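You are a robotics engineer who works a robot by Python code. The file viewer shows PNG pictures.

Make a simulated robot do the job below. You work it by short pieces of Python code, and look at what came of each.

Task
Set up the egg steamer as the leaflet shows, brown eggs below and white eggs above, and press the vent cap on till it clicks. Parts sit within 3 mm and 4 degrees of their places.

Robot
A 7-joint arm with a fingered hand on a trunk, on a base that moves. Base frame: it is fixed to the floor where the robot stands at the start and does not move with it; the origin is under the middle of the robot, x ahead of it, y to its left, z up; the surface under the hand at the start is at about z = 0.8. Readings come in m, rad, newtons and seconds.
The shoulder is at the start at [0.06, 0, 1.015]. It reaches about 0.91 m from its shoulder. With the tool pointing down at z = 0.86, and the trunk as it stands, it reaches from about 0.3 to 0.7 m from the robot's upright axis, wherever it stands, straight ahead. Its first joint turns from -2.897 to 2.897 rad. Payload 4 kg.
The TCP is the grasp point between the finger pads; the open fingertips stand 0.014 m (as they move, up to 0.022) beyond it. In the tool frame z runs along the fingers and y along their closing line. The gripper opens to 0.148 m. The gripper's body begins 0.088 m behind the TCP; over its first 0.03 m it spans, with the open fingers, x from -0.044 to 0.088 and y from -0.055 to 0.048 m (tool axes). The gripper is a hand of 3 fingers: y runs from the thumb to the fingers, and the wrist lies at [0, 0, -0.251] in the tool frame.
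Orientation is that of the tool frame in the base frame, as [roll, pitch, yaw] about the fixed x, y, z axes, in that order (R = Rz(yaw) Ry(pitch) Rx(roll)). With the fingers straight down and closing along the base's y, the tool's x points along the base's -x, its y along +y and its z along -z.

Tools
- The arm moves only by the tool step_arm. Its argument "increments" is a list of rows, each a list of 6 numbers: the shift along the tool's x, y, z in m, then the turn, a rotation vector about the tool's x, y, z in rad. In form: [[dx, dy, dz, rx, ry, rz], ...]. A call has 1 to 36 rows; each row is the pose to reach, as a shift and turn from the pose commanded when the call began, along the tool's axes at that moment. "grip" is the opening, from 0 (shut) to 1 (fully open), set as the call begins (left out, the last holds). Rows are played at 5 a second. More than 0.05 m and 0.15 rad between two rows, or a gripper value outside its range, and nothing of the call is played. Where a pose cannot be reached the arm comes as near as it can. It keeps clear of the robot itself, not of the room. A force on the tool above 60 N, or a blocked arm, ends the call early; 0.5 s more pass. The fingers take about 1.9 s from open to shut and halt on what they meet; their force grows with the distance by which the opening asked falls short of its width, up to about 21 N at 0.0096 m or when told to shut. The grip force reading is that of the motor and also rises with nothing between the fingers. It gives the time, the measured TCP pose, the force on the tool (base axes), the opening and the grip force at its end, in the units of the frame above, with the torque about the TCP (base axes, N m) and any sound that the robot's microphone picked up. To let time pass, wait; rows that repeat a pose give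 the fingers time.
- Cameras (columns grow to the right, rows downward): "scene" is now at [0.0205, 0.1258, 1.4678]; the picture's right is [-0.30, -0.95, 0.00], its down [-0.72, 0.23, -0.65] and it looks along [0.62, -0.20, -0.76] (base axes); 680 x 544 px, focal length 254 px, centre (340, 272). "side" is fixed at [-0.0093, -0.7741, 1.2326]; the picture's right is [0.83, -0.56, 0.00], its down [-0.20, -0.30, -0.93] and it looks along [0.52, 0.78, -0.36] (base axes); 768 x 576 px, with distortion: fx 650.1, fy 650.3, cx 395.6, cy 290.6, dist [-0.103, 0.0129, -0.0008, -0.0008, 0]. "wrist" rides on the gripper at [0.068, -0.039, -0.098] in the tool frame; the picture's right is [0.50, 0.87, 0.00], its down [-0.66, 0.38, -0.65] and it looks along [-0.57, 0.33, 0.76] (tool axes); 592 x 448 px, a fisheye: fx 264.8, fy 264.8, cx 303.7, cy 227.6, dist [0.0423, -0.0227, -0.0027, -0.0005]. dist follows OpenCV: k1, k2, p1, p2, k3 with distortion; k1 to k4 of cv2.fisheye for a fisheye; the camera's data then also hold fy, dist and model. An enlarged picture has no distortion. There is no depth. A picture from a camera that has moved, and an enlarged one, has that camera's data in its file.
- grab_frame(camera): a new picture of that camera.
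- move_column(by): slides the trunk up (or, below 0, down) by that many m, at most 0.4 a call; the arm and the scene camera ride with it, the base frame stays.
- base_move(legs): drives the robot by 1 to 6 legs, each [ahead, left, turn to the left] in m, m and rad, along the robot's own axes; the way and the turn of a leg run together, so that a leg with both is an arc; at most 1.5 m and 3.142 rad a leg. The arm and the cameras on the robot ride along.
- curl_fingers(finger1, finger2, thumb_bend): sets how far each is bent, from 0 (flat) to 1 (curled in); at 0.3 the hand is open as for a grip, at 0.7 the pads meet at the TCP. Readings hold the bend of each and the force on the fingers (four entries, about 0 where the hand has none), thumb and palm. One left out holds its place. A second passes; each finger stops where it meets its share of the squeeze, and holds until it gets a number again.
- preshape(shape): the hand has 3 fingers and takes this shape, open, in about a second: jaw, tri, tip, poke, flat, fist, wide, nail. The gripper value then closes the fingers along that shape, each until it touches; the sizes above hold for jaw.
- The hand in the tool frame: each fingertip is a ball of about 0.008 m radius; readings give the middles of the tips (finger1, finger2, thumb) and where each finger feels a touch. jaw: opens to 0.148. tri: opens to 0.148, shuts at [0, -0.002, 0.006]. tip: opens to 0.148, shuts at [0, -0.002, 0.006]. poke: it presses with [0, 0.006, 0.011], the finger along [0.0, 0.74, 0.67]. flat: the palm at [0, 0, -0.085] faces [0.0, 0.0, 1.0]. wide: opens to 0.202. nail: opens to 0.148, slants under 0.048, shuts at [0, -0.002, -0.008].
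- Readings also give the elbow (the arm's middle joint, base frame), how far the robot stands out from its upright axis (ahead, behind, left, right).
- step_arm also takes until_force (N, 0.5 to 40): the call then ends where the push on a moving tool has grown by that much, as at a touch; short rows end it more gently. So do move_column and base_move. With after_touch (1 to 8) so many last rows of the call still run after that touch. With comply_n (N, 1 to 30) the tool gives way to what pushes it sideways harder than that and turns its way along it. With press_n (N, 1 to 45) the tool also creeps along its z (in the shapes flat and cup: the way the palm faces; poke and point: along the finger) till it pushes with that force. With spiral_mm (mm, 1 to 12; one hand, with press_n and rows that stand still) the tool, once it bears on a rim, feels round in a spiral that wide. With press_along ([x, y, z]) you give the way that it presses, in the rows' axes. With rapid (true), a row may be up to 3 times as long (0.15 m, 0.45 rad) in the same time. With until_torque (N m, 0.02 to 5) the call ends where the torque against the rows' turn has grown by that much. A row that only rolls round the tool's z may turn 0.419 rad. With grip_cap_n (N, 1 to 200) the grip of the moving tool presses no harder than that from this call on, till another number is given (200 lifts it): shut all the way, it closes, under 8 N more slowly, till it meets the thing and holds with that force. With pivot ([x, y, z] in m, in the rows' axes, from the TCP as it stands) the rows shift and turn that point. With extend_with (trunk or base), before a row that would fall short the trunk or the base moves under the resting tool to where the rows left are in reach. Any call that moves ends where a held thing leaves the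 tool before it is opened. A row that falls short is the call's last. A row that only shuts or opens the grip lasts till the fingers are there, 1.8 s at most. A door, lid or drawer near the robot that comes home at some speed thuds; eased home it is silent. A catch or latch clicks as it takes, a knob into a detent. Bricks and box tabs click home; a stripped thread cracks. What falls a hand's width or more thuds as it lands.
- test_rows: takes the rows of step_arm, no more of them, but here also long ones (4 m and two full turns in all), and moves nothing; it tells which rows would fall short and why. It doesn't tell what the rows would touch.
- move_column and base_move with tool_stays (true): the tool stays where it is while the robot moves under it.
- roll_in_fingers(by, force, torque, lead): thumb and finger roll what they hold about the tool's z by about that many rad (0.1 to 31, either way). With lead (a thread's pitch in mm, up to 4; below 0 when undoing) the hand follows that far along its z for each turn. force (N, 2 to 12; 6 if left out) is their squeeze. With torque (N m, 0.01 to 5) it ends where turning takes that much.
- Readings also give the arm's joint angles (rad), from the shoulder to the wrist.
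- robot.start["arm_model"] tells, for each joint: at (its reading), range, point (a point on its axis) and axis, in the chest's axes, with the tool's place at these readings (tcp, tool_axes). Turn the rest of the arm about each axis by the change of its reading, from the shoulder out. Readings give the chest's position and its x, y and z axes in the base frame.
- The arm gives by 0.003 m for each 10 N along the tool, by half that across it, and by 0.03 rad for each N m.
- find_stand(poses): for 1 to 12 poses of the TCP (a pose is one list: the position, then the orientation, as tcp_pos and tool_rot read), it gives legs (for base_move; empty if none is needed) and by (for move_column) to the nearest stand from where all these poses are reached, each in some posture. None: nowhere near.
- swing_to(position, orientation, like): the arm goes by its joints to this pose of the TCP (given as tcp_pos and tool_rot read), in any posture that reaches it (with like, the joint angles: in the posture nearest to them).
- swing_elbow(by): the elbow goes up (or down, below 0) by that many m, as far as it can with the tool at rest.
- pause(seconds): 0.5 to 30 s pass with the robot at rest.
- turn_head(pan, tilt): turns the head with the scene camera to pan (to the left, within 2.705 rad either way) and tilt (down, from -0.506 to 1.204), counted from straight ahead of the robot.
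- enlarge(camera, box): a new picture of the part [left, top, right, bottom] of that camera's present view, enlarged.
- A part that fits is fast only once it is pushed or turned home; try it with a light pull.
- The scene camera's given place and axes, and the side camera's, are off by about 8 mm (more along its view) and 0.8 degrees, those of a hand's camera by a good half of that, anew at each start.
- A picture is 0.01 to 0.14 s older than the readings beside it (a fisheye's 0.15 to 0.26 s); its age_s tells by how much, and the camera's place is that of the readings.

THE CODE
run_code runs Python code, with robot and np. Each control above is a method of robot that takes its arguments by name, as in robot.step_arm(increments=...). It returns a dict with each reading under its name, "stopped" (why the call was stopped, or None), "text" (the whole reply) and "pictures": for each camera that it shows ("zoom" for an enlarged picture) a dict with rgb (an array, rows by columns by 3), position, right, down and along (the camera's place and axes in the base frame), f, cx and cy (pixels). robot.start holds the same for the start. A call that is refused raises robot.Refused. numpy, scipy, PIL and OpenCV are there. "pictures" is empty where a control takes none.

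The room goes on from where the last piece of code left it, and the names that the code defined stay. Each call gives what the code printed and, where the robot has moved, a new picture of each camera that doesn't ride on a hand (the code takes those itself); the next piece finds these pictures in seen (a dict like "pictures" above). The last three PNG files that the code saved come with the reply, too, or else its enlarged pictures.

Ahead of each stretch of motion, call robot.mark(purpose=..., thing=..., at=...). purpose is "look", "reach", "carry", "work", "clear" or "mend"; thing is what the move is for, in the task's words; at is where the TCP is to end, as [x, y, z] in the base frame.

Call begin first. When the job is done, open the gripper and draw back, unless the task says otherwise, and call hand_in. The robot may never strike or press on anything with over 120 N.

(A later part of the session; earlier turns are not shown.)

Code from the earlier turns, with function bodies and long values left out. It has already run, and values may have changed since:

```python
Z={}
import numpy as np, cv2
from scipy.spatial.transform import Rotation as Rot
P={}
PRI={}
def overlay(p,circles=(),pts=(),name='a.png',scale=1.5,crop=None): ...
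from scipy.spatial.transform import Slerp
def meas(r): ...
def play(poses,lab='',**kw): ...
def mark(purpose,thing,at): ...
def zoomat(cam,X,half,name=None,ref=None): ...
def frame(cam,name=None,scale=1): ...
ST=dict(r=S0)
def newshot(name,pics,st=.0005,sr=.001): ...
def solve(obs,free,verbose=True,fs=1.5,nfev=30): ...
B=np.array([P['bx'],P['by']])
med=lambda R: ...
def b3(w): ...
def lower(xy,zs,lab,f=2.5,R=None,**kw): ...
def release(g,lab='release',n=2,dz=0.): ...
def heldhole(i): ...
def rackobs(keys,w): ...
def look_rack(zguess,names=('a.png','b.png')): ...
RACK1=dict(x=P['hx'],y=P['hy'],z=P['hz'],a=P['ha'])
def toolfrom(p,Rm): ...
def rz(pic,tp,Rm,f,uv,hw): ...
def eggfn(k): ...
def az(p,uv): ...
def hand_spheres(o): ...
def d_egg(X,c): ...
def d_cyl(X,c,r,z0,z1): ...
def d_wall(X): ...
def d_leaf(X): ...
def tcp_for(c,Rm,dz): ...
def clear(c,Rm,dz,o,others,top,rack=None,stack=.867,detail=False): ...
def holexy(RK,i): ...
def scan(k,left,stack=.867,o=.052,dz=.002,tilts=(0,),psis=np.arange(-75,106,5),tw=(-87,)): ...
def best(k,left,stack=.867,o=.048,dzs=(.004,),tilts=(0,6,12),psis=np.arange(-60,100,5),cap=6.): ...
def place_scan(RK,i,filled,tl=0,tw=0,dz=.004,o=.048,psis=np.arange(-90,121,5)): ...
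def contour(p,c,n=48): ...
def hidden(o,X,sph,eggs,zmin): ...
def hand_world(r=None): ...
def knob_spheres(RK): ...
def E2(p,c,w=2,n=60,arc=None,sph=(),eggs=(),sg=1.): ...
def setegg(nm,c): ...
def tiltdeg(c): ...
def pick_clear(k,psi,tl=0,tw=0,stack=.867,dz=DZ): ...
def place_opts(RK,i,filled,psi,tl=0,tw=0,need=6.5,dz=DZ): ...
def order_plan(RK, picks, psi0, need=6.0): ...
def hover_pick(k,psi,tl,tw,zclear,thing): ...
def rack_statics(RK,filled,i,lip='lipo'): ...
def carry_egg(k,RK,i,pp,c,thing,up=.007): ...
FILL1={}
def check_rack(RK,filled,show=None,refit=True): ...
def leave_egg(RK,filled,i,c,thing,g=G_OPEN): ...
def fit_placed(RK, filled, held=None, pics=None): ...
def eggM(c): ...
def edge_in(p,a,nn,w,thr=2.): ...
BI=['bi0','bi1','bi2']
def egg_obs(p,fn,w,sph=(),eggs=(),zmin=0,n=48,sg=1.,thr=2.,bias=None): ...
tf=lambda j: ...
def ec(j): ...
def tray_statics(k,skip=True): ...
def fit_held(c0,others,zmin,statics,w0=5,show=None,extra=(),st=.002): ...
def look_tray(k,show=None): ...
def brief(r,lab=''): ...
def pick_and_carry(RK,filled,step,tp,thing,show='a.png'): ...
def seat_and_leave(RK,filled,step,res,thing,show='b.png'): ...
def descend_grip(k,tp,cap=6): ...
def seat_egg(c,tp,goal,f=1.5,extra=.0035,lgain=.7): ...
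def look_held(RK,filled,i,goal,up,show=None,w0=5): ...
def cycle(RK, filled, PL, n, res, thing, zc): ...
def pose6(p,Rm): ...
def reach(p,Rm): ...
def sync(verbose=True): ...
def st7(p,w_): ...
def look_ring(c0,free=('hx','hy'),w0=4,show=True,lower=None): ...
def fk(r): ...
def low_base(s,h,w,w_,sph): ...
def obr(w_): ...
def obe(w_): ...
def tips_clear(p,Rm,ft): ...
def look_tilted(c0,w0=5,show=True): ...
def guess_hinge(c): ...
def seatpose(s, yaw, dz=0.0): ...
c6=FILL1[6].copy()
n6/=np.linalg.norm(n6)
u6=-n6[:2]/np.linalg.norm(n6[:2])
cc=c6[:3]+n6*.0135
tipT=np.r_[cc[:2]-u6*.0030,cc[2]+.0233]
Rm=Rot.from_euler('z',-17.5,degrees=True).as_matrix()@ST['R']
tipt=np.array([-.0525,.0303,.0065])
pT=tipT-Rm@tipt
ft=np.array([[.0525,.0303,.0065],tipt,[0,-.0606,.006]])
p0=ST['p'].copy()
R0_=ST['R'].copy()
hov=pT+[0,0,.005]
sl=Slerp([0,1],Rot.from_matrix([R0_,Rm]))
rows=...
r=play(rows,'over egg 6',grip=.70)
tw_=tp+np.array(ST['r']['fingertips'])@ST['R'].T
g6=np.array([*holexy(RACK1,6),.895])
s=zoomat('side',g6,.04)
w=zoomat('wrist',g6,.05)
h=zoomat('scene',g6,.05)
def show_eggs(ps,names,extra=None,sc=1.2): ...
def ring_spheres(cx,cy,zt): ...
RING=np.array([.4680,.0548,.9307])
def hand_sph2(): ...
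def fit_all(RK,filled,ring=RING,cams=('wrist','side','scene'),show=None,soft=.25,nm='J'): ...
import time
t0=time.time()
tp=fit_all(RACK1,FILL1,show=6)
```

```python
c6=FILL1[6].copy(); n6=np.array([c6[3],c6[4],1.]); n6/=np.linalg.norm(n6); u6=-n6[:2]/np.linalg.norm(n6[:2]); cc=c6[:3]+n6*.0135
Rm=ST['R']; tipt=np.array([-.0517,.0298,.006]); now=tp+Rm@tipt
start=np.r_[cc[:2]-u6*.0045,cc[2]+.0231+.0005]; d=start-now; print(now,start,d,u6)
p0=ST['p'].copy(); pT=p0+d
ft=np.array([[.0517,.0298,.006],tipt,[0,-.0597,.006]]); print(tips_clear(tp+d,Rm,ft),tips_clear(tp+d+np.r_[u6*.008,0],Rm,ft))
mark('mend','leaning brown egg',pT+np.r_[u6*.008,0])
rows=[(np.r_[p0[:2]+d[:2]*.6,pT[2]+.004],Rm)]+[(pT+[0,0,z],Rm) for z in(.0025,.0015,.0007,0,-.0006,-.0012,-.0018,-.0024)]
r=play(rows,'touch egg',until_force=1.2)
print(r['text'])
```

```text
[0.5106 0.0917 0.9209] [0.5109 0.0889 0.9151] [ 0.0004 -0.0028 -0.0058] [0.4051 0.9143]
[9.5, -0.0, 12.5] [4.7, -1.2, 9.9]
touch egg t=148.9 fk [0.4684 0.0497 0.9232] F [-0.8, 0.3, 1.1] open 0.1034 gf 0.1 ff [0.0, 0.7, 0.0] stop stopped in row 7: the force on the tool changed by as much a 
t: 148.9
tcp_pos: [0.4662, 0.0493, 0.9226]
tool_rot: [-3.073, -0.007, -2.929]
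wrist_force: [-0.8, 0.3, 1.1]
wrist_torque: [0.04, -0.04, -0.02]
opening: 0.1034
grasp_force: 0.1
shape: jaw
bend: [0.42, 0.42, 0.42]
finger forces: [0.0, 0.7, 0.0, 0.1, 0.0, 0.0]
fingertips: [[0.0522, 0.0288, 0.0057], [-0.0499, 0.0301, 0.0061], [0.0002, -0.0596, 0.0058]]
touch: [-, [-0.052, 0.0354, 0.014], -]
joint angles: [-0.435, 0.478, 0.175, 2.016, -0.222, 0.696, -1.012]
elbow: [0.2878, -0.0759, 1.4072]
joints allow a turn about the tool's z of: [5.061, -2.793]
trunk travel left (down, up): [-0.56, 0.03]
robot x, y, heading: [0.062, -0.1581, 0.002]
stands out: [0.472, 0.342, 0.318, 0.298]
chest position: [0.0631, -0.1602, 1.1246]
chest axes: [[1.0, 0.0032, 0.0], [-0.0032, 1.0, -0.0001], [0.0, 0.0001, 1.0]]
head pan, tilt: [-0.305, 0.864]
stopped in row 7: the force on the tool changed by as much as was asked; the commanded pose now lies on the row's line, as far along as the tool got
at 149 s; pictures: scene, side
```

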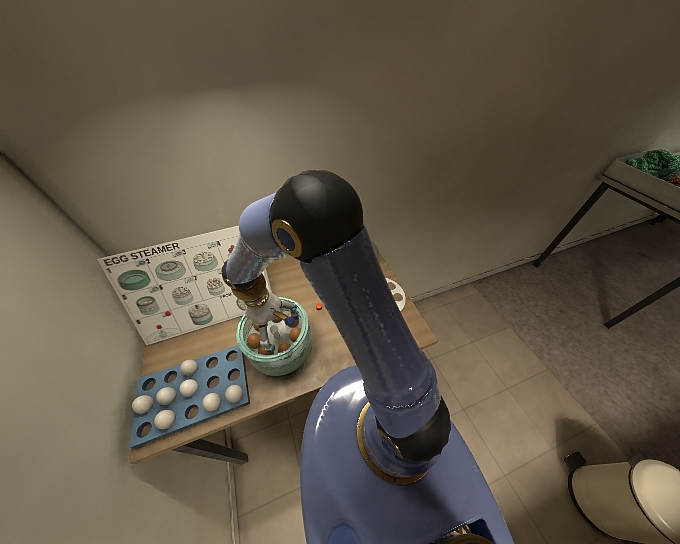

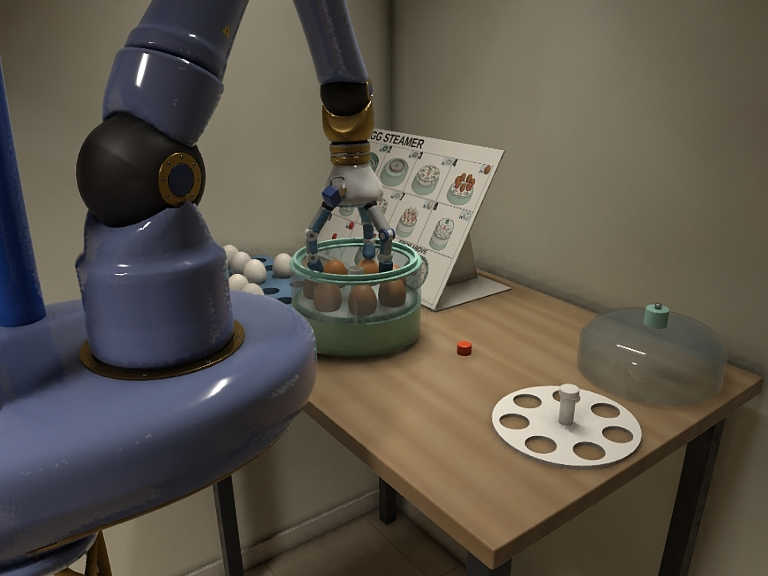

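```python
ST['p']=np.array([pT[0],pT[1],.9228]); p0=ST['p'].copy()
rows=[(p0+np.r_[u6*s,-.0003],Rm) for s in(.0008,.002,.0035,.005,.006,.006,.006)]
r=play(rows,'roll egg',until_force=7)
print([l for l in r['text'].split('\n') if l.startswith(('touch','fingertips'))])
n_=np.array([*(-u6*np.sin(np.radians(5))),np.cos(np.radians(5))]); FILL1[6]=np.r_[np.array([*holexy(RACK1,6),RACK1['z']+.0078])+.0065*n_,n_[:2]/n_[2]]
tp=fit_all(RACK1,FILL1,show=6)
```

```text
roll egg t=150.5 fk [0.4702 0.0547 0.9226] F [0.18, -0.4, -0.18] open 0.104 gf 0.1 ff [0.1, 0.0, 0.0] stop  
['fingertips: [[0.0522, 0.0288, 0.0057], [-0.0521, 0.0303, 0.0057], [0.0002, -0.0596, 0.0058]]']
  hole 4 off mm [-0.1 -0.3 -0.1] lean [-0.5 -1.6] = 1.7 [27, 12, 46] [0.12, 0.05, 0.25]
  hole 3 off mm [-0.  -0.3  0. ] lean [ 0.7 -1.5] = 1.6 [35, 24, 90] [0.15, 0.06, 0.28]
  hole 2 off mm [-0.1 -0.2 -0.1] lean [ 0.4 -1.3] = 1.4 [31, 26, 90] [0.17, 0.09, 0.22]
  hole 5 off mm [-0.1 -0.2 -0.1] lean [-0.1 -0.6] = 0.6 [14, 15, 64] [0.09, 0.1, 0.25]
  hole 6 off mm [-0.7 -1.5  0.2] lean [ -5.2 -11.9] = 12.8 [10, 10, 47] [0.11, 0.08, 0.3]
  hole 1 off mm [ 0.1 -0.1 -0.1] lean [1.6 0.6] = 1.7 [10, 11, 46] [0.16, 0.14, 0.2]
  hole 0 off mm [-0.  -0.1  0.1] lean [0.3 0.5] = 0.6 [27, 29, 64] [0.08, 0.17, 0.22]
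  common [-0.09 -0.14 -0.06] hand [0.469  0.0548 0.9236] cmd [0.4688 0.0548 0.9225]
at 151 s; pictures: scene, side, a.png, c.png, b.png
```

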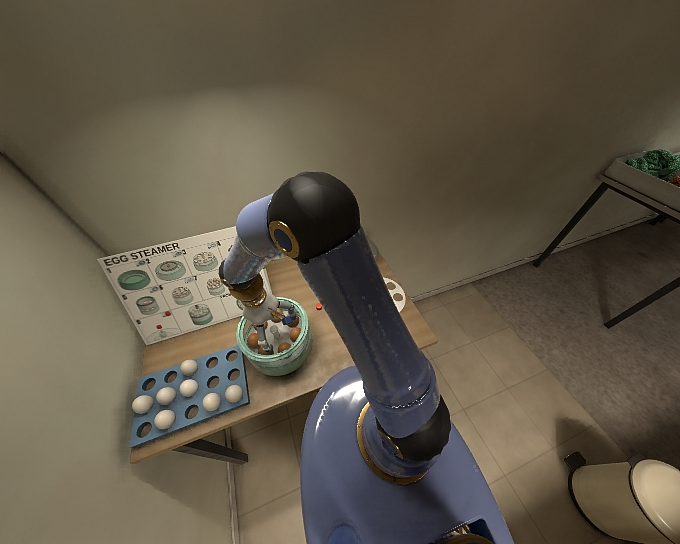

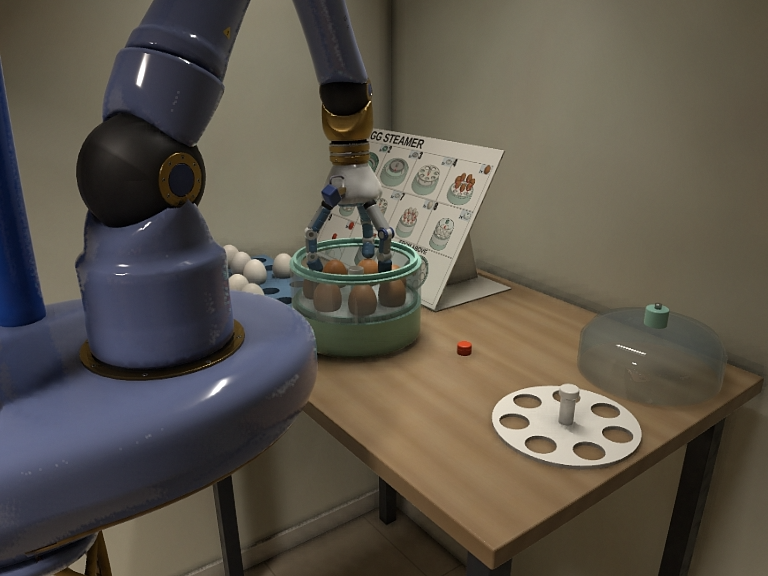

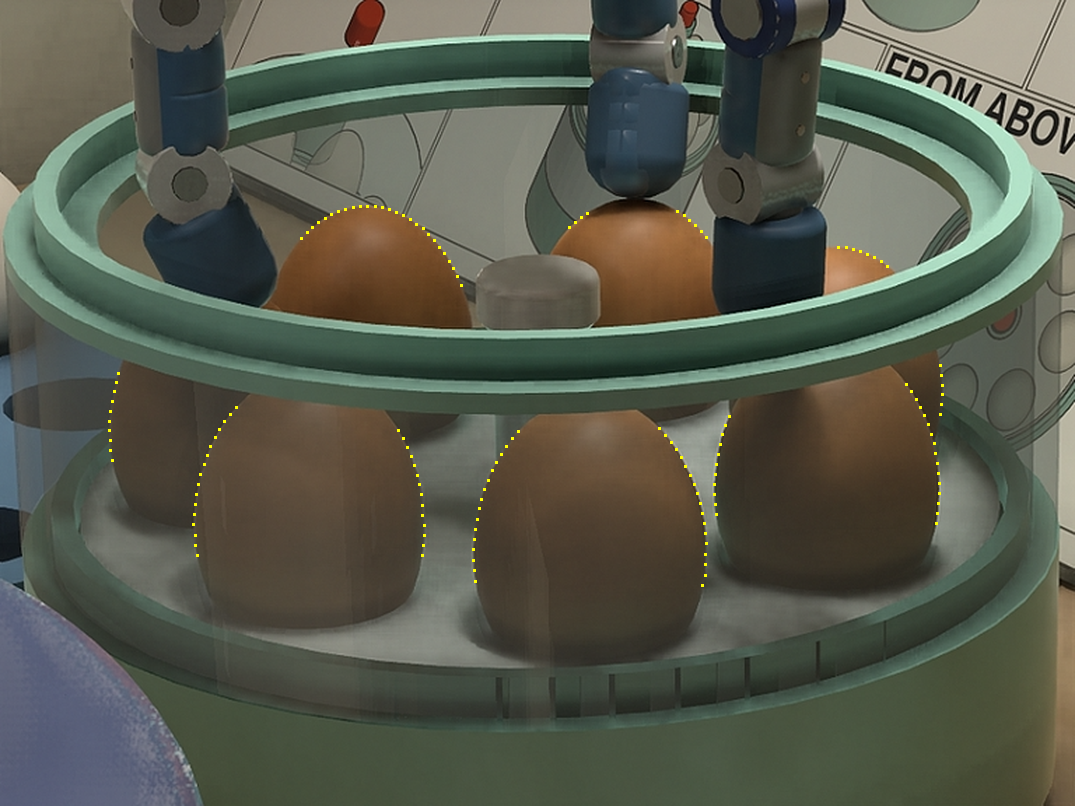

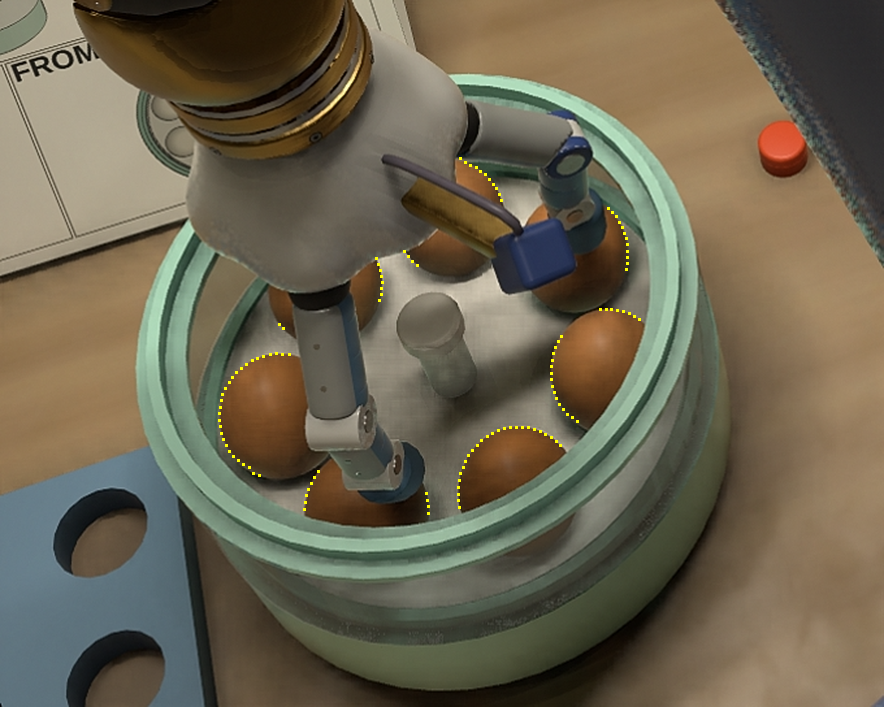

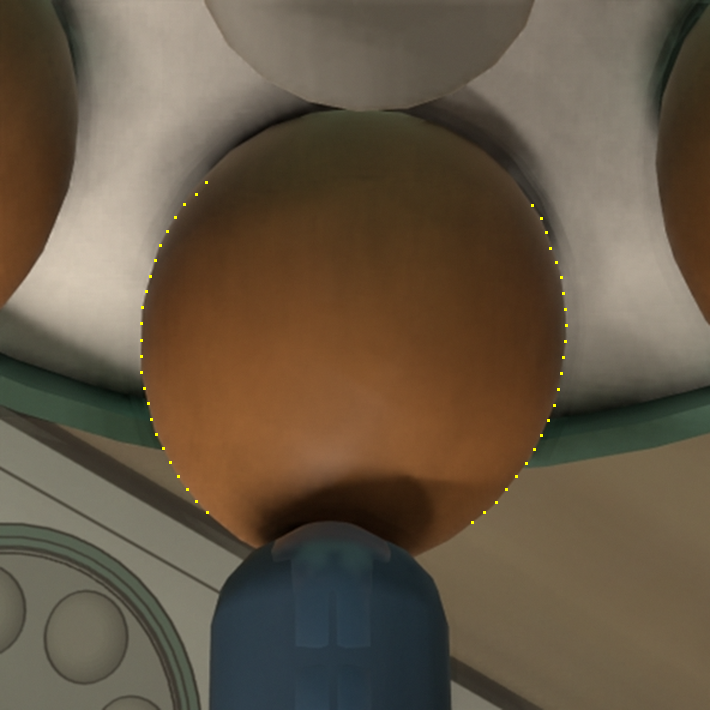

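```python
p0=ST['p'].copy(); st_=p0-np.r_[u6*.0068,0]
rows=[(p0+np.r_[-u6*.001,.0012],Rm),(p0+np.r_[-u6*.0045,.0018],Rm),(st_+[0,0,.0012],Rm),(st_+[0,0,.0002],Rm),(st_+[0,0,-.0006],Rm),(st_+[0,0,-.0012],Rm),(st_+[0,0,-.0012],Rm)]
r=play(rows,'press egg',until_force=7)
print([l for l in r['text'].split('\n') if l.startswith(('touch','fingertips','wrist_'))])
```

```text
press egg t=152.1 fk [0.4673 0.0498 0.9224] F [0.5, 0.9, 2.7] open 0.1039 gf 0.0 ff [0.0, 2.7, 0.0] stop  
['wrist_force: [0.5, 0.9, 2.7]', 'wrist_torque: [0.13, -0.12, 0.06]', 'fingertips: [[0.0522, 0.0288, 0.0057], [-0.0521, 0.0303, 0.0057], [0.0002, -0.0596, 0.0058]]', 'touch: [-, [-0.0531, 0.0334, 0.0148], -]']
at 152 s; pictures: scene, side
```

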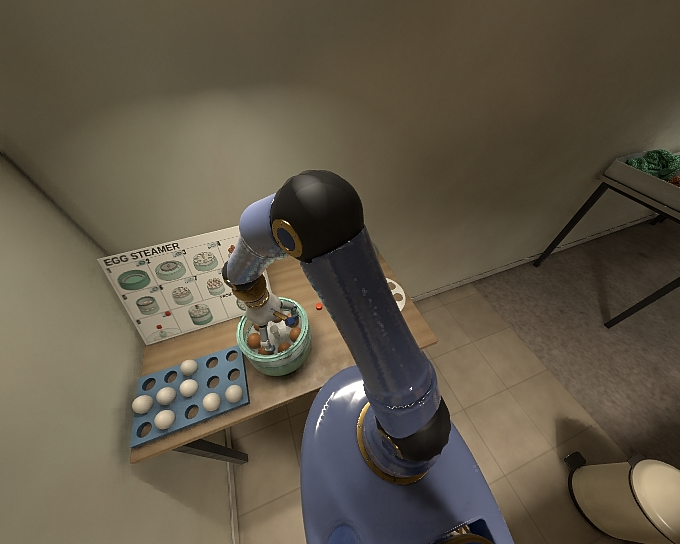

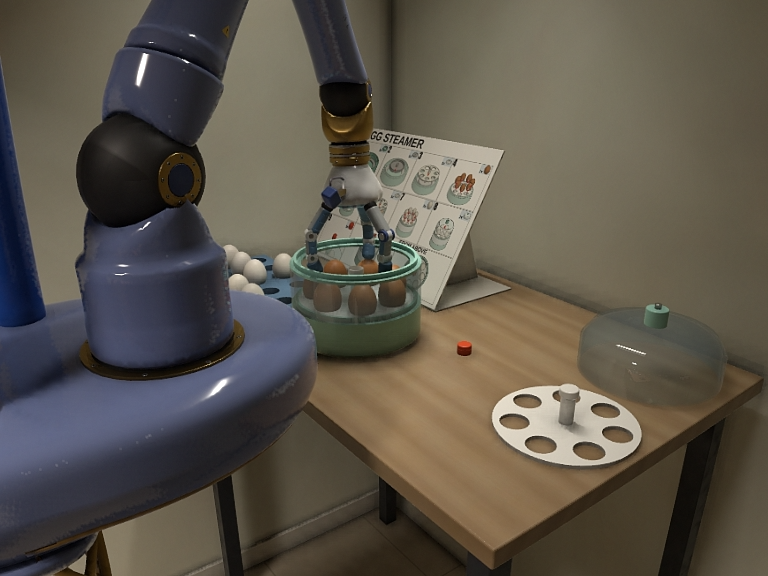

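```python
p0=ST['p'].copy()
rows=[(p0+np.r_[u6*s,-.0003*s/.007],Rm) for s in(.001,.0025,.004,.0055,.007,.007,.007)]
r=play(rows,'roll egg',until_force=7)
print([l for l in r['text'].split('\n') if l.startswith(('touch','fingertips','wrist_'))])
n_=np.array([*(-u6*np.sin(np.radians(7))),np.cos(np.radians(7))]); FILL1[6]=np.r_[np.array([*holexy(RACK1,6),RACK1['z']+.0078])+.0065*n_,n_[:2]/n_[2]]
tp=fit_all(RACK1,FILL1,show=6)
```

```text
roll egg t=153.7 fk [0.4696 0.0555 0.9215] F [-0.22, -0.16, 2.23] open 0.1044 gf 0.1 ff [0.0, 2.0, 0.0] stop  
['wrist_force: [0.3, -0.8, 2.0]', 'wrist_torque: [0.05, -0.1, 0.02]', 'fingertips: [[0.0522, 0.0288, 0.0057], [-0.0521, 0.0303, 0.0057], [0.0002, -0.0596, 0.0058]]', 'touch: [-, [-0.0552, 0.0312, 0.0155], -]']
  hole 4 off mm [-0.1 -0.3 -0.1] lean [-0.6 -1.8] = 1.9 [27, 12, 46] [0.11, 0.06, 0.25]
  hole 3 off mm [ 0.  -0.2 -0. ] lean [ 0.8 -1.4] = 1.6 [35, 22, 90] [0.13, 0.05, 0.26]
  hole 2 off mm [-0.  -0.1 -0.1] lean [ 0.5 -1.3] = 1.4 [31, 26, 90] [0.14, 0.09, 0.21]
  hole 5 off mm [-0.  -0.1 -0.1] lean [-0.1 -0.5] = 0.6 [14, 14, 64] [0.15, 0.14, 0.25]
  hole 6 off mm [-0.6 -1.3  0.1] lean [ -4.7 -10.8] = 11.6 [9, 8, 47] [0.06, 0.08, 0.4]
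  hole 1 off mm [ 0.1  0.  -0.1] lean [1.5 0.6] = 1.6 [10, 10, 47] [0.14, 0.16, 0.19]
  hole 0 off mm [ 0.  -0.1  0.1] lean [0.2 0.3] = 0.4 [28, 29, 64] [0.14, 0.15, 0.23]
  common [-0.05 -0.06 -0.05] hand [0.4679 0.0557 0.9223] cmd [0.4689 0.055  0.921 ]
at 154 s; pictures: scene, side, a.png, c.png, b.png
```

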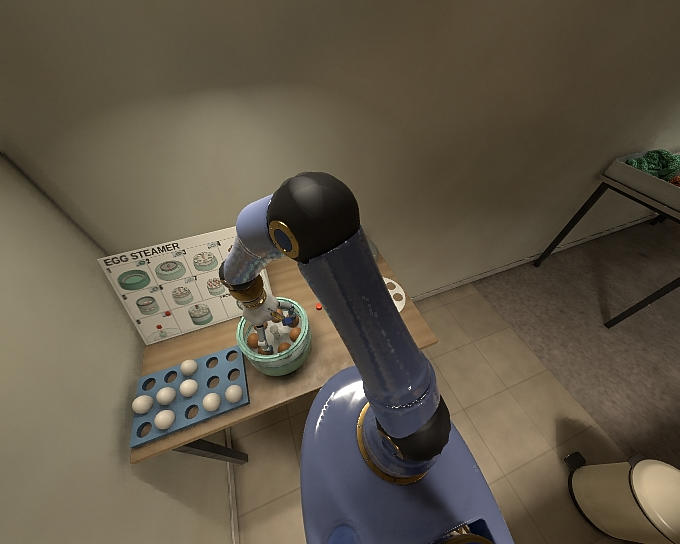

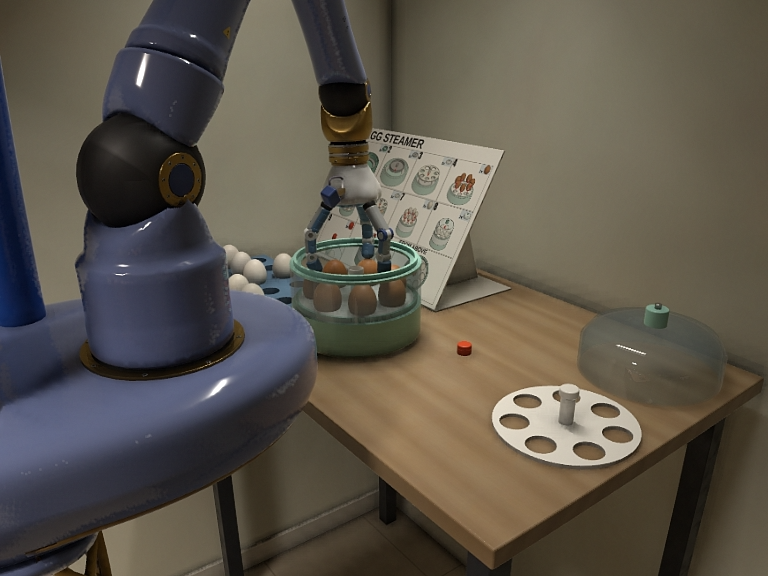

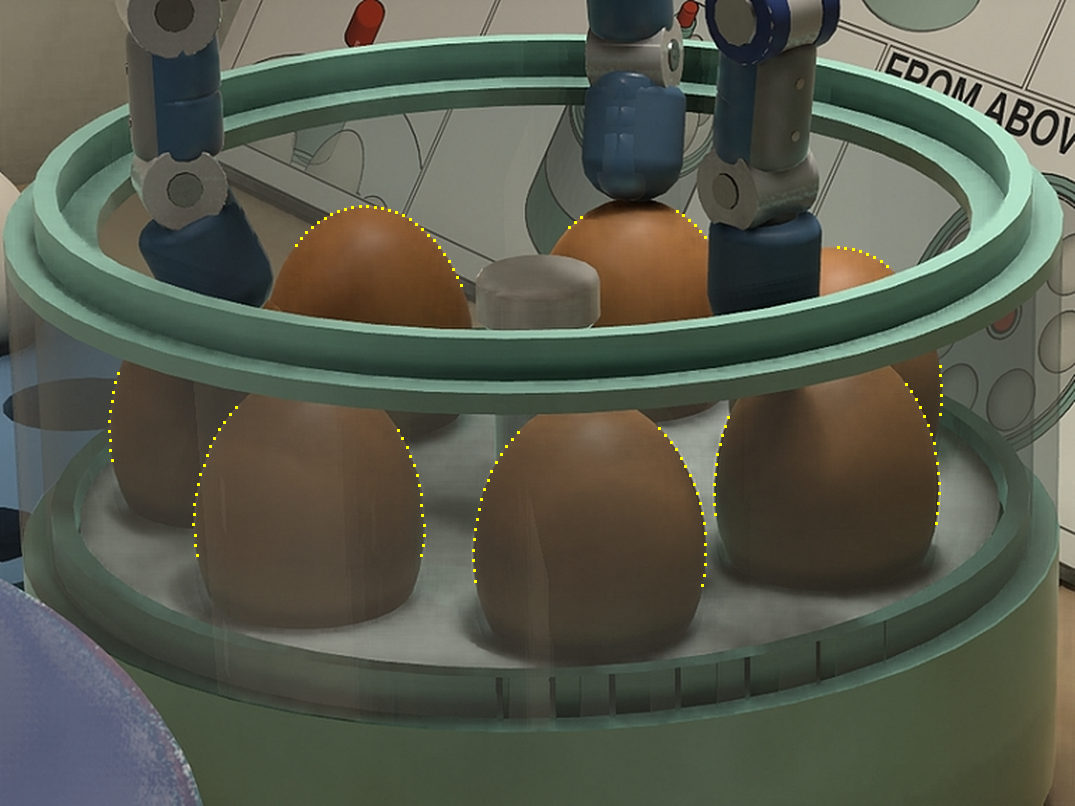

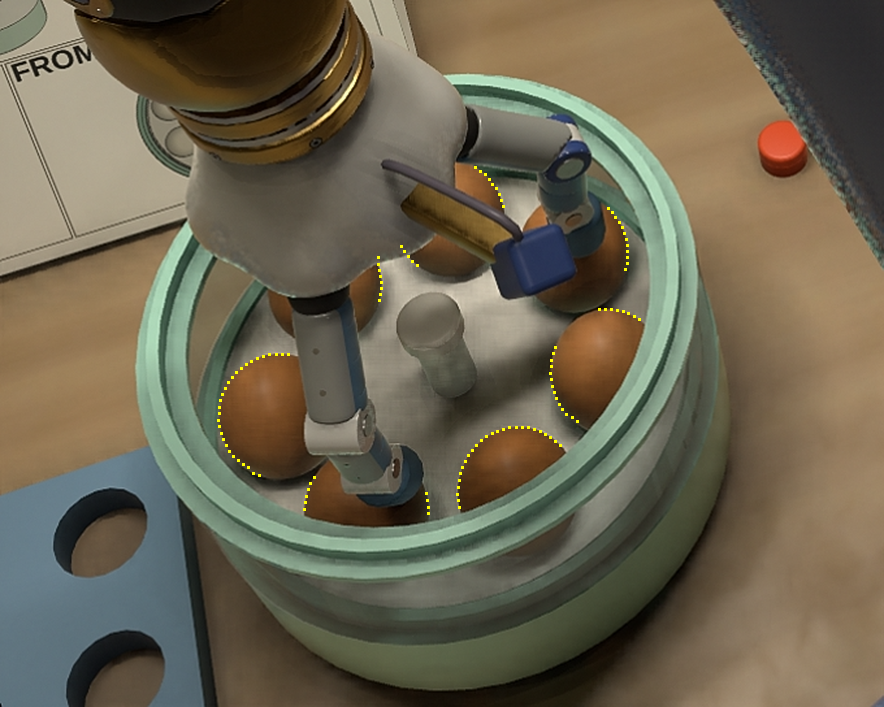

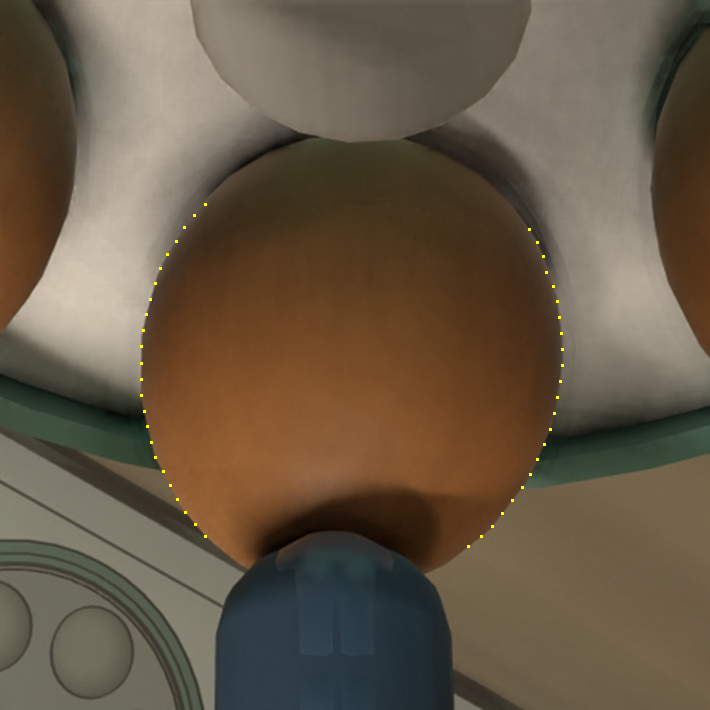

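```python
c6=FILL1[6].copy(); c6[3:]=np.tan(np.radians([-5.0,-11.4])); n6=np.array([c6[3],c6[4],1.]); n6/=np.linalg.norm(n6); u6=-n6[:2]/np.linalg.norm(n6[:2]); cc=c6[:3]+n6*.0135; print(cc,u6)
def efft(o): 
    r_=o/2+.011; return np.array([[r_*.866,r_*.5,.0047],[-r_*.866,r_*.5,.0047],[0,-r_,.0047]])
def mend_clear(p,Rm,o):
    S=hand_spheres(o); X=np.r_[p+S[:,:3]@Rm.T]; rr=S[:,3]; T=p+efft(o)@Rm.T
    rad=np.hypot(*(X[:,:2]-RING[:2]).T)
    ring=(np.hypot(np.maximum(.0837-rad,0),np.maximum(X[:,2]-.923,0))-rr).min()
    eg=[min(d_egg(t[None],v[:3])[0] for m,v in FILL1.items() if m!=6)-.010 for t in T]
    return np.round([ring*1000]+[e*1000 for e in eg],1)
eS=np.r_[cc[:2]-u6*.0147,cc[2]+.0221]
for o in(.07,.076,.082,.09):
  for yaw in(-12,-6,0,6):
    R_=Rot.from_euler('z',yaw,degrees=True).as_matrix()@ST['R']; p_=eS-R_@efft(o)[1]
    print(o,yaw,p_,mend_clear(p_,R_,o),mend_clear(p_+np.r_[u6*.011,0],R_,o))
```

```text
[0.5129 0.0934 0.8914] [0.398  0.9174]
0.07 -12 [0.4672 0.0574 0.9202] [14.9  2.2 20.8 12.6] [ 6.7  2.1 26.7 18. ]
0.07 -6 [0.4698 0.0533 0.9202] [15.9  6.3 20.8 11.6] [ 6.6  3.7 26.7 12.3]
0.07 0 [0.4728 0.0496 0.9202] [16.1 11.9 20.8  6.8] [ 6.7  7.6 26.7  7.8]
0.07 6 [0.4762 0.0462 0.9202] [16.3 11.6 20.8  3.4] [ 6.8 13.1 26.7  4.9]
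0.076 -12 [0.4646 0.0559 0.9203] [10.9  0.7 20.8 10.1] [ 7.  -0.3 26.7 16.2]
0.076 -6 [0.4674 0.0516 0.9203] [14.9  5.3 20.8 12.6] [ 7.   1.6 26.7 11.9]
0.076 0 [0.4706 0.0476 0.9203] [16.4 11.4 20.8  7.6] [ 7.   6.1 26.7  6.9]
0.076 6 [0.4742 0.0439 0.9203] [12.5  8.2 20.8  4.1] [ 7.2 12.2 26.7  3.8]
0.082 -12 [0.462  0.0544 0.9204] [ 7.1  0.2 20.8  8. ] [ 5.5 -1.7 26.7 13.1]
0.082 -6 [0.465  0.0498 0.9204] [10.8  5.2 20.8 12.4] [ 7.4  0.4 26.7 12.1]
0.082 0 [0.4683 0.0456 0.9204] [12.9  9.4 20.8  9.2] [ 7.4  5.4 26.7  6.9]
0.082 6 [0.4721 0.0417 0.9204] [ 8.5  5.1 20.8  5.7] [ 7.6 11.9 26.7  3.5]
0.09 -12 [0.4586 0.0524 0.9206] [ 2.2  1.  20.8  6.3] [ 1.3 -2.  26.7  9.7]
0.09 -6 [0.4617 0.0475 0.9206] [ 5.6  6.2 20.8 11.3] [ 5.9  0.3 26.7 13.5]
0.09 0 [0.4654 0.0429 0.9206] [ 7.2  7.1 20.8 12.2] [ 7.9  5.6 26.7  8. ]
0.09 6 [0.4695 0.0387 0.9206] [ 2.7  2.  20.8  8.8] [ 8.1  8.8 26.7  4.6]
at 154 s; pictures: none, as the robot has not moved
```

```python
Rm=ST['R']; p0=ST['p'].copy(); OFF=np.array([0.,0.,-.0011])
pS=eS-Rm@efft(.076)[1]+OFF; mark('mend','leaning brown egg',pS+np.r_[u6*.009,.001])
r=play([(p0+[0,0,.003],Rm)],'lift')
rows=[(np.r_[p0[:2]+(pS-p0)[:2]*s,z],Rm) for s,z in[(.3,p0[2]+.0035),(.7,p0[2]+.003),(1,p0[2]+.0015),(1,pS[2]+.0005),(1,pS[2])]]
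r=play(rows,'behind egg',grip=.514)
if max(r['finger forces'])<1:
    rows=[(pS+np.r_[u6*s,max(0,s-.002)*.08],Rm) for s in(.0015,.003,.0045,.006,.007,.007,.007)]
    r=play(rows,'push egg',until_force=6)
print([l for l in r['text'].split('\n') if l.startswith(('touch','fingertips','wrist_'))])
n_=np.array([*(-u6*np.sin(np.radians(7))),np.cos(np.radians(7))]); FILL1[6]=np.r_[np.array([*holexy(RACK1,6),RACK1['z']+.0078])+.0065*n_,n_[:2]/n_[2]]
tp=fit_all(RACK1,FILL1,show=6)
```

```text
lift t=154.3 fk [0.4686 0.0566 0.9238] F [-0.1, -0.2, 0.1] open 0.1044 gf 0.1 ff [0.0, 0.0, 0.0] stop  
behind egg t=155.8 fk [0.4708 0.0477 0.9187] F [0.7, 0.1, 1.4] open 0.0752 gf 0.1 ff [0.0, 0.0, 0.0] stop  
push egg t=157.3 fk [0.4745 0.0539 0.9201] F [0.52, 0.17, 0.07] open 0.0756 gf 0.0 ff [0.0, 0.0, 0.0] stop  
['wrist_force: [0.3, 0.9, -0.3]', 'wrist_torque: [0.02, 0.01, 0.0]', 'fingertips: [[0.0397, 0.0231, 0.0048], [-0.0393, 0.0224, 0.0052], [-0.0007, -0.0462, 0.0062]]']
  hole 4 off mm [-0.1 -0.3 -0.1] lean [-0.6 -1.2] = 1.4 [26, 17, 38] [0.13, 0.06, 0.28]
  hole 3 off mm [ 0.  -0.3 -0. ] lean [ 0.7 -1.3] = 1.5 [35, 28, 90] [0.12, 0.07, 0.25]
  hole 2 off mm [-0.  -0.2 -0.1] lean [ 0.5 -1.1] = 1.2 [30, 26, 90] [0.15, 0.08, 0.22]
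  hole 5 off mm [-0.  -0.2 -0.1] lean [ 0.1 -0.4] = 0.4 [18, 16, 63] [0.15, 0.12, 0.25]
  hole 6 off mm [-0.5 -1.3 -0.1] lean [ -3.8 -10.1] = 10.7 [3, 14, 41] [0.59, 0.14, 0.32]
  hole 1 off mm [ 0.1 -0.1 -0. ] lean [ 1.2 -0.1] = 1.2 [19, 22, 24] [0.2, 0.2, 0.2]
  hole 0 off mm [ 0.  -0.1  0. ] lean [0.1 0.2] = 0.3 [19, 30, 64] [0.17, 0.13, 0.26]
  common [-0.05 -0.13 -0.03] hand [0.4726 0.0543 0.9203] cmd [0.4734 0.054  0.9196]
at 157 s; pictures: scene, side, a.png, c.png, b.png
```

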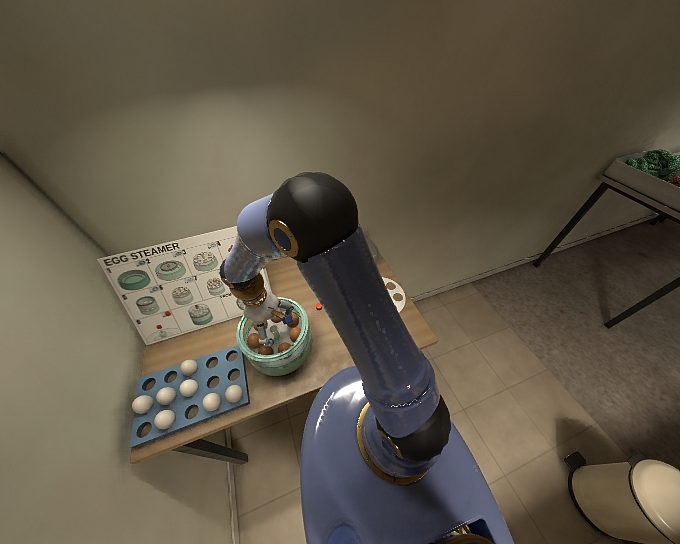

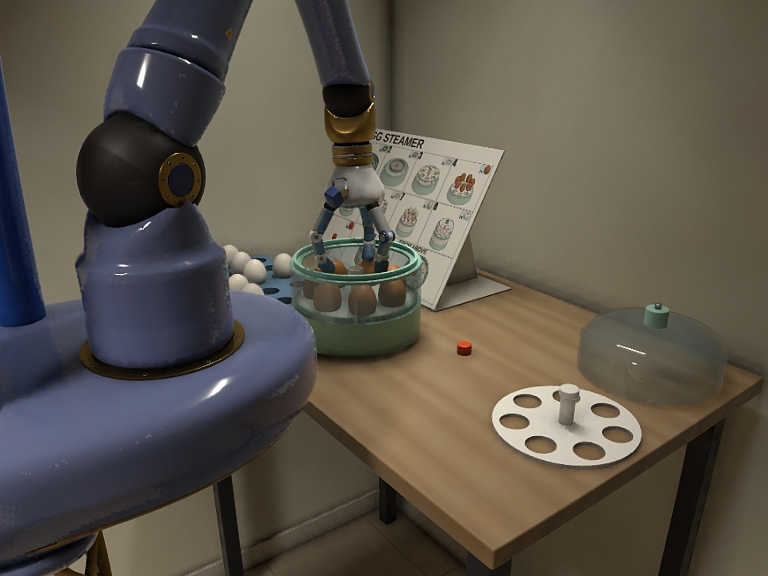

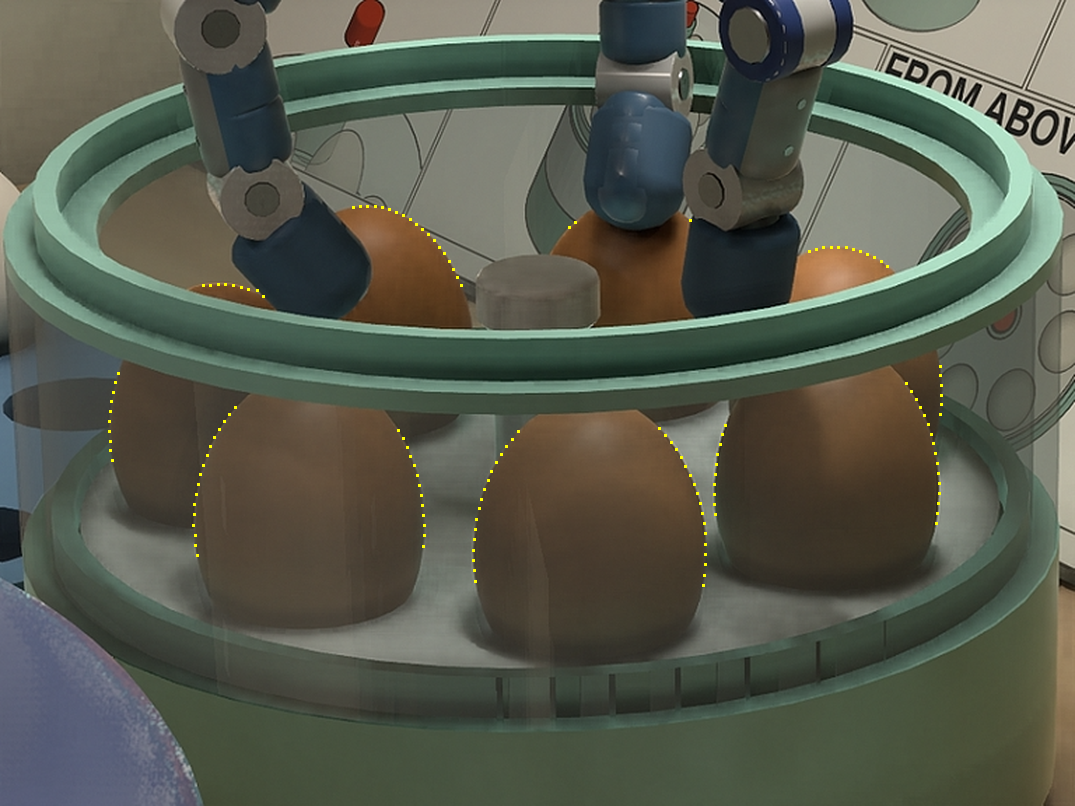

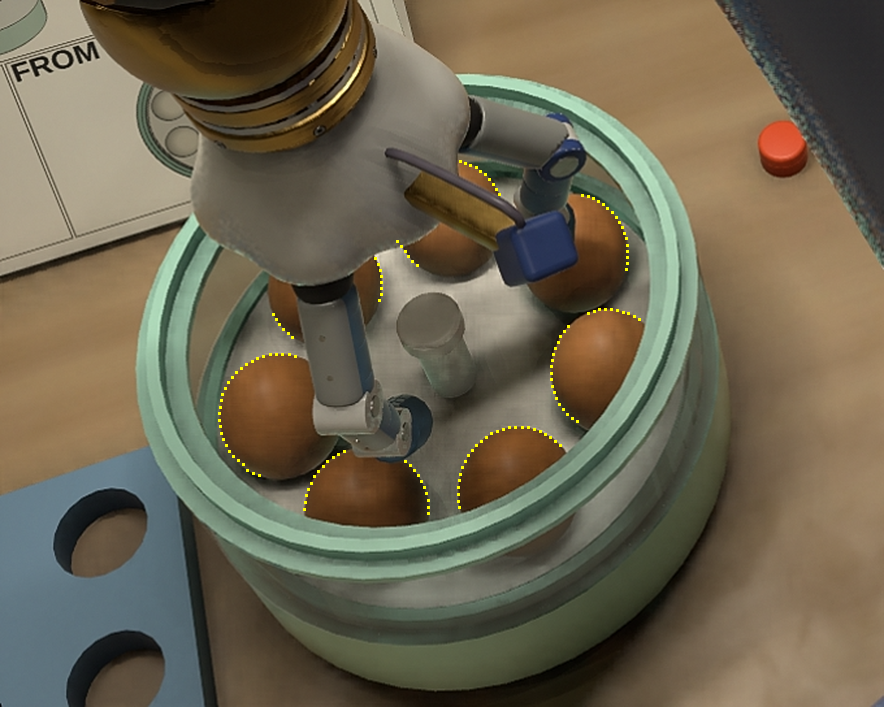

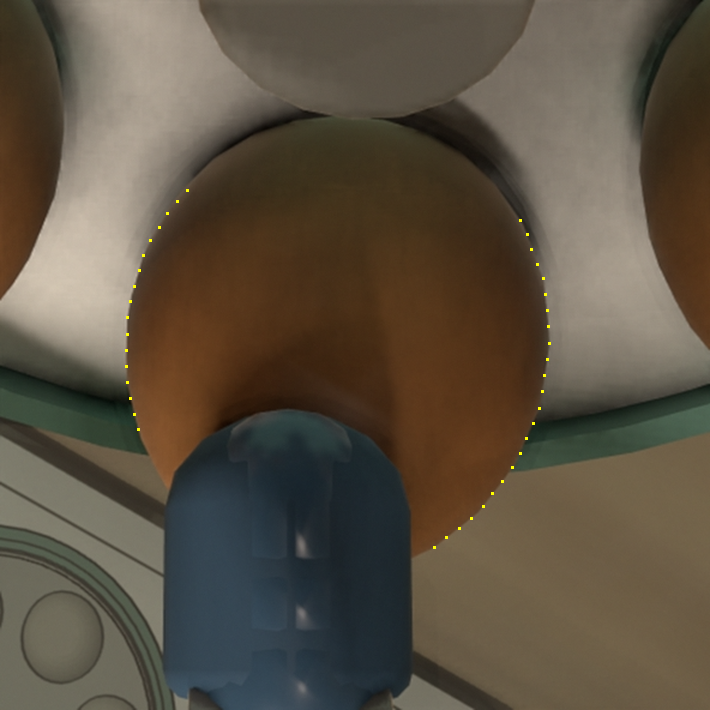

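```python
p0=ST['p'].copy()
r=play([(p0+[0,0,-z],Rm) for z in(.0006,.0012,.0018,.0024,.003,.0036)],'touch shoulder',until_force=1.2)
print([l for l in r['text'].split('\n') if l.startswith(('touch','fingertips','wrist_'))])
if r['stopped']: ST['p']=np.array([p0[0],p0[1],fk(r)[2]-.0004])
print(ST['p']-p0)
s=zoomat('side',[.49,.075,.91],.04,'a.png')
```

```text
touch shoulder t=158.9 fk [0.4751 0.0553 0.9185] F [0.1, 0.0, 1.5] open 0.0751 gf 0.0 ff [0.1, 1.3, 0.1] stop stopped in row 5: the force on the tool changed by as much a 
['wrist_force: [0.1, 0.0, 1.5]', 'wrist_torque: [0.08, -0.03, -0.01]', 'fingertips: [[0.0397, 0.0231, 0.0048], [-0.0396, 0.0234, 0.0065], [-0.0007, -0.0462, 0.0062]]', 'touch: [-, [-0.0368, 0.0268, 0.0148], -]']
[ 0.      0.     -0.0015]
at 159 s; pictures: scene, side, a.png
```

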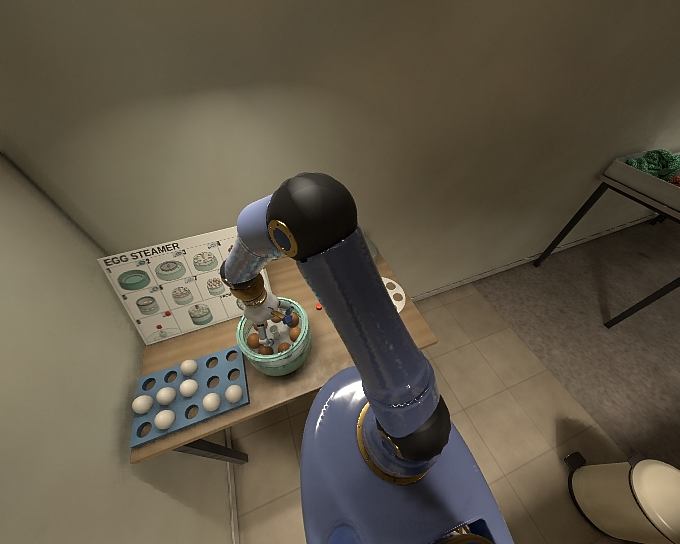

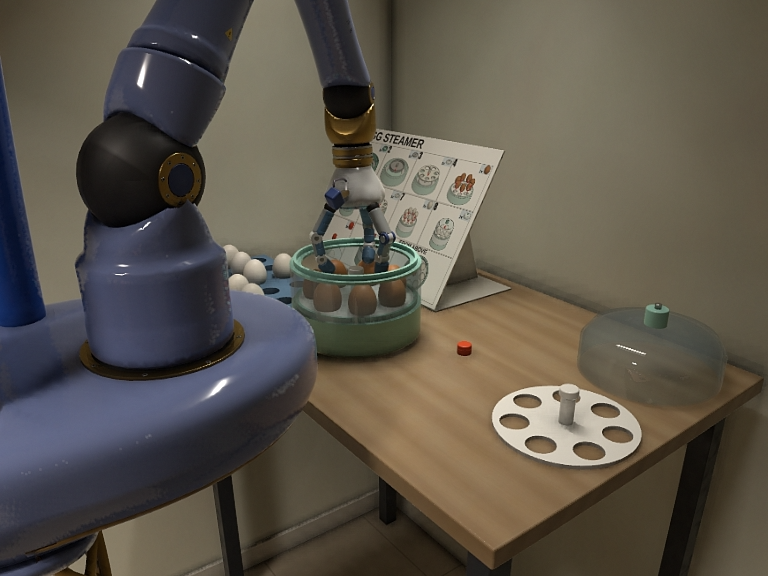

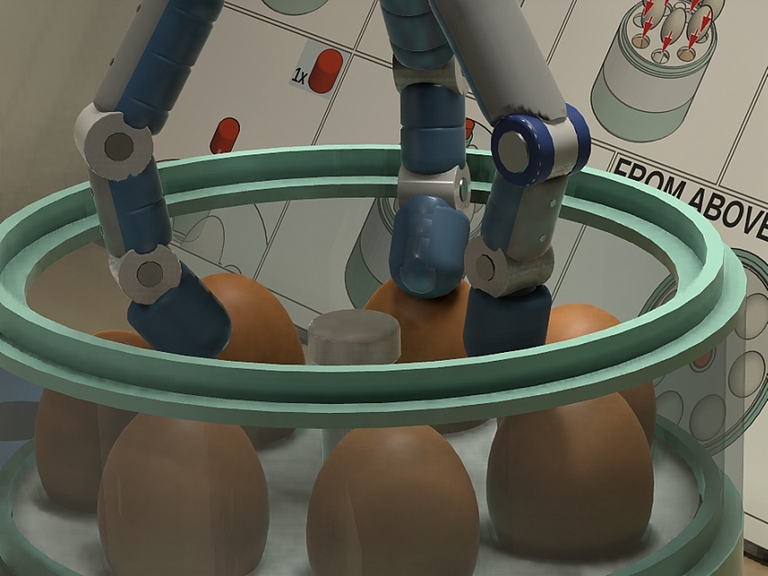

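```python
p0=ST['p'].copy(); u6=np.array([np.cos(np.radians(68)),np.sin(np.radians(68))]); p1=p0+[.0022,-.0013,0]
rows=[(p0+[.0012,-.001,.0002],Rm),(p1,Rm)]+[(p1+np.r_[u6*s,s*.1],Rm) for s in(.001,.0022,.0034,.0045,.0045,.0045)]
r=play(rows,'push egg',until_force=6)
print([l for l in r['text'].split('\n') if l.startswith(('touch','fingertips','wrist_'))])
n_=np.array([*(-u6*np.sin(np.radians(6))),np.cos(np.radians(6))]); FILL1[6]=np.r_[np.array([*holexy(RACK1,6),RACK1['z']+.0078])+.0065*n_,n_[:2]/n_[2]]
tp=fit_all(RACK1,FILL1,show=6)
```

```text
push egg t=160.9 fk [0.4783 0.057  0.9188] F [-1.01, -1.5, 2.74] open 0.076 gf 0.0 ff [0.0, 4.1, 0.1] stop  
['wrist_force: [-1.9, -2.2, 4.2]', 'wrist_torque: [0.09, -0.13, -0.04]', 'fingertips: [[0.0397, 0.0231, 0.0048], [-0.0394, 0.023, 0.006], [-0.0007, -0.0462, 0.0062]]', 'touch: [-, [-0.038, 0.0271, 0.0158], -]']
  hole 4 off mm [-0.1 -0.3 -0.1] lean [-0.4 -1.4] = 1.4 [26, 19, 42] [0.08, 0.1, 0.23]
  hole 3 off mm [-0.  -0.3  0.1] lean [ 0.6 -1.5] = 1.7 [35, 31, 90] [0.14, 0.07, 0.25]
  hole 2 off mm [-0.  -0.2 -0.1] lean [ 0.5 -1.1] = 1.2 [30, 26, 90] [0.19, 0.07, 0.2]
  hole 5 off mm [-0.1 -0.2 -0. ] lean [ 0.1 -0.5] = 0.5 [17, 18, 59] [0.14, 0.14, 0.22]
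  hole 6 off mm [-0.1 -0.6 -0. ] lean [-0.8 -4.4] = 4.4 [3, 15, 41] [0.38, 0.06, 0.43]
  hole 1 off mm [ 0.1 -0.1 -0. ] lean [1.1 0.2] = 1.1 [20, 23, 28] [0.17, 0.14, 0.32]
  hole 0 off mm [-0.  -0.1  0.2] lean [-0.2  0.1] = 0.2 [19, 29, 62] [0.1, 0.18, 0.24]
  common [-0.07 -0.1  -0.03] hand [0.4764 0.0567 0.9191] cmd [0.4772 0.0569 0.9185]
at 161 s; pictures: scene, side, a.png, c.png, b.png
```

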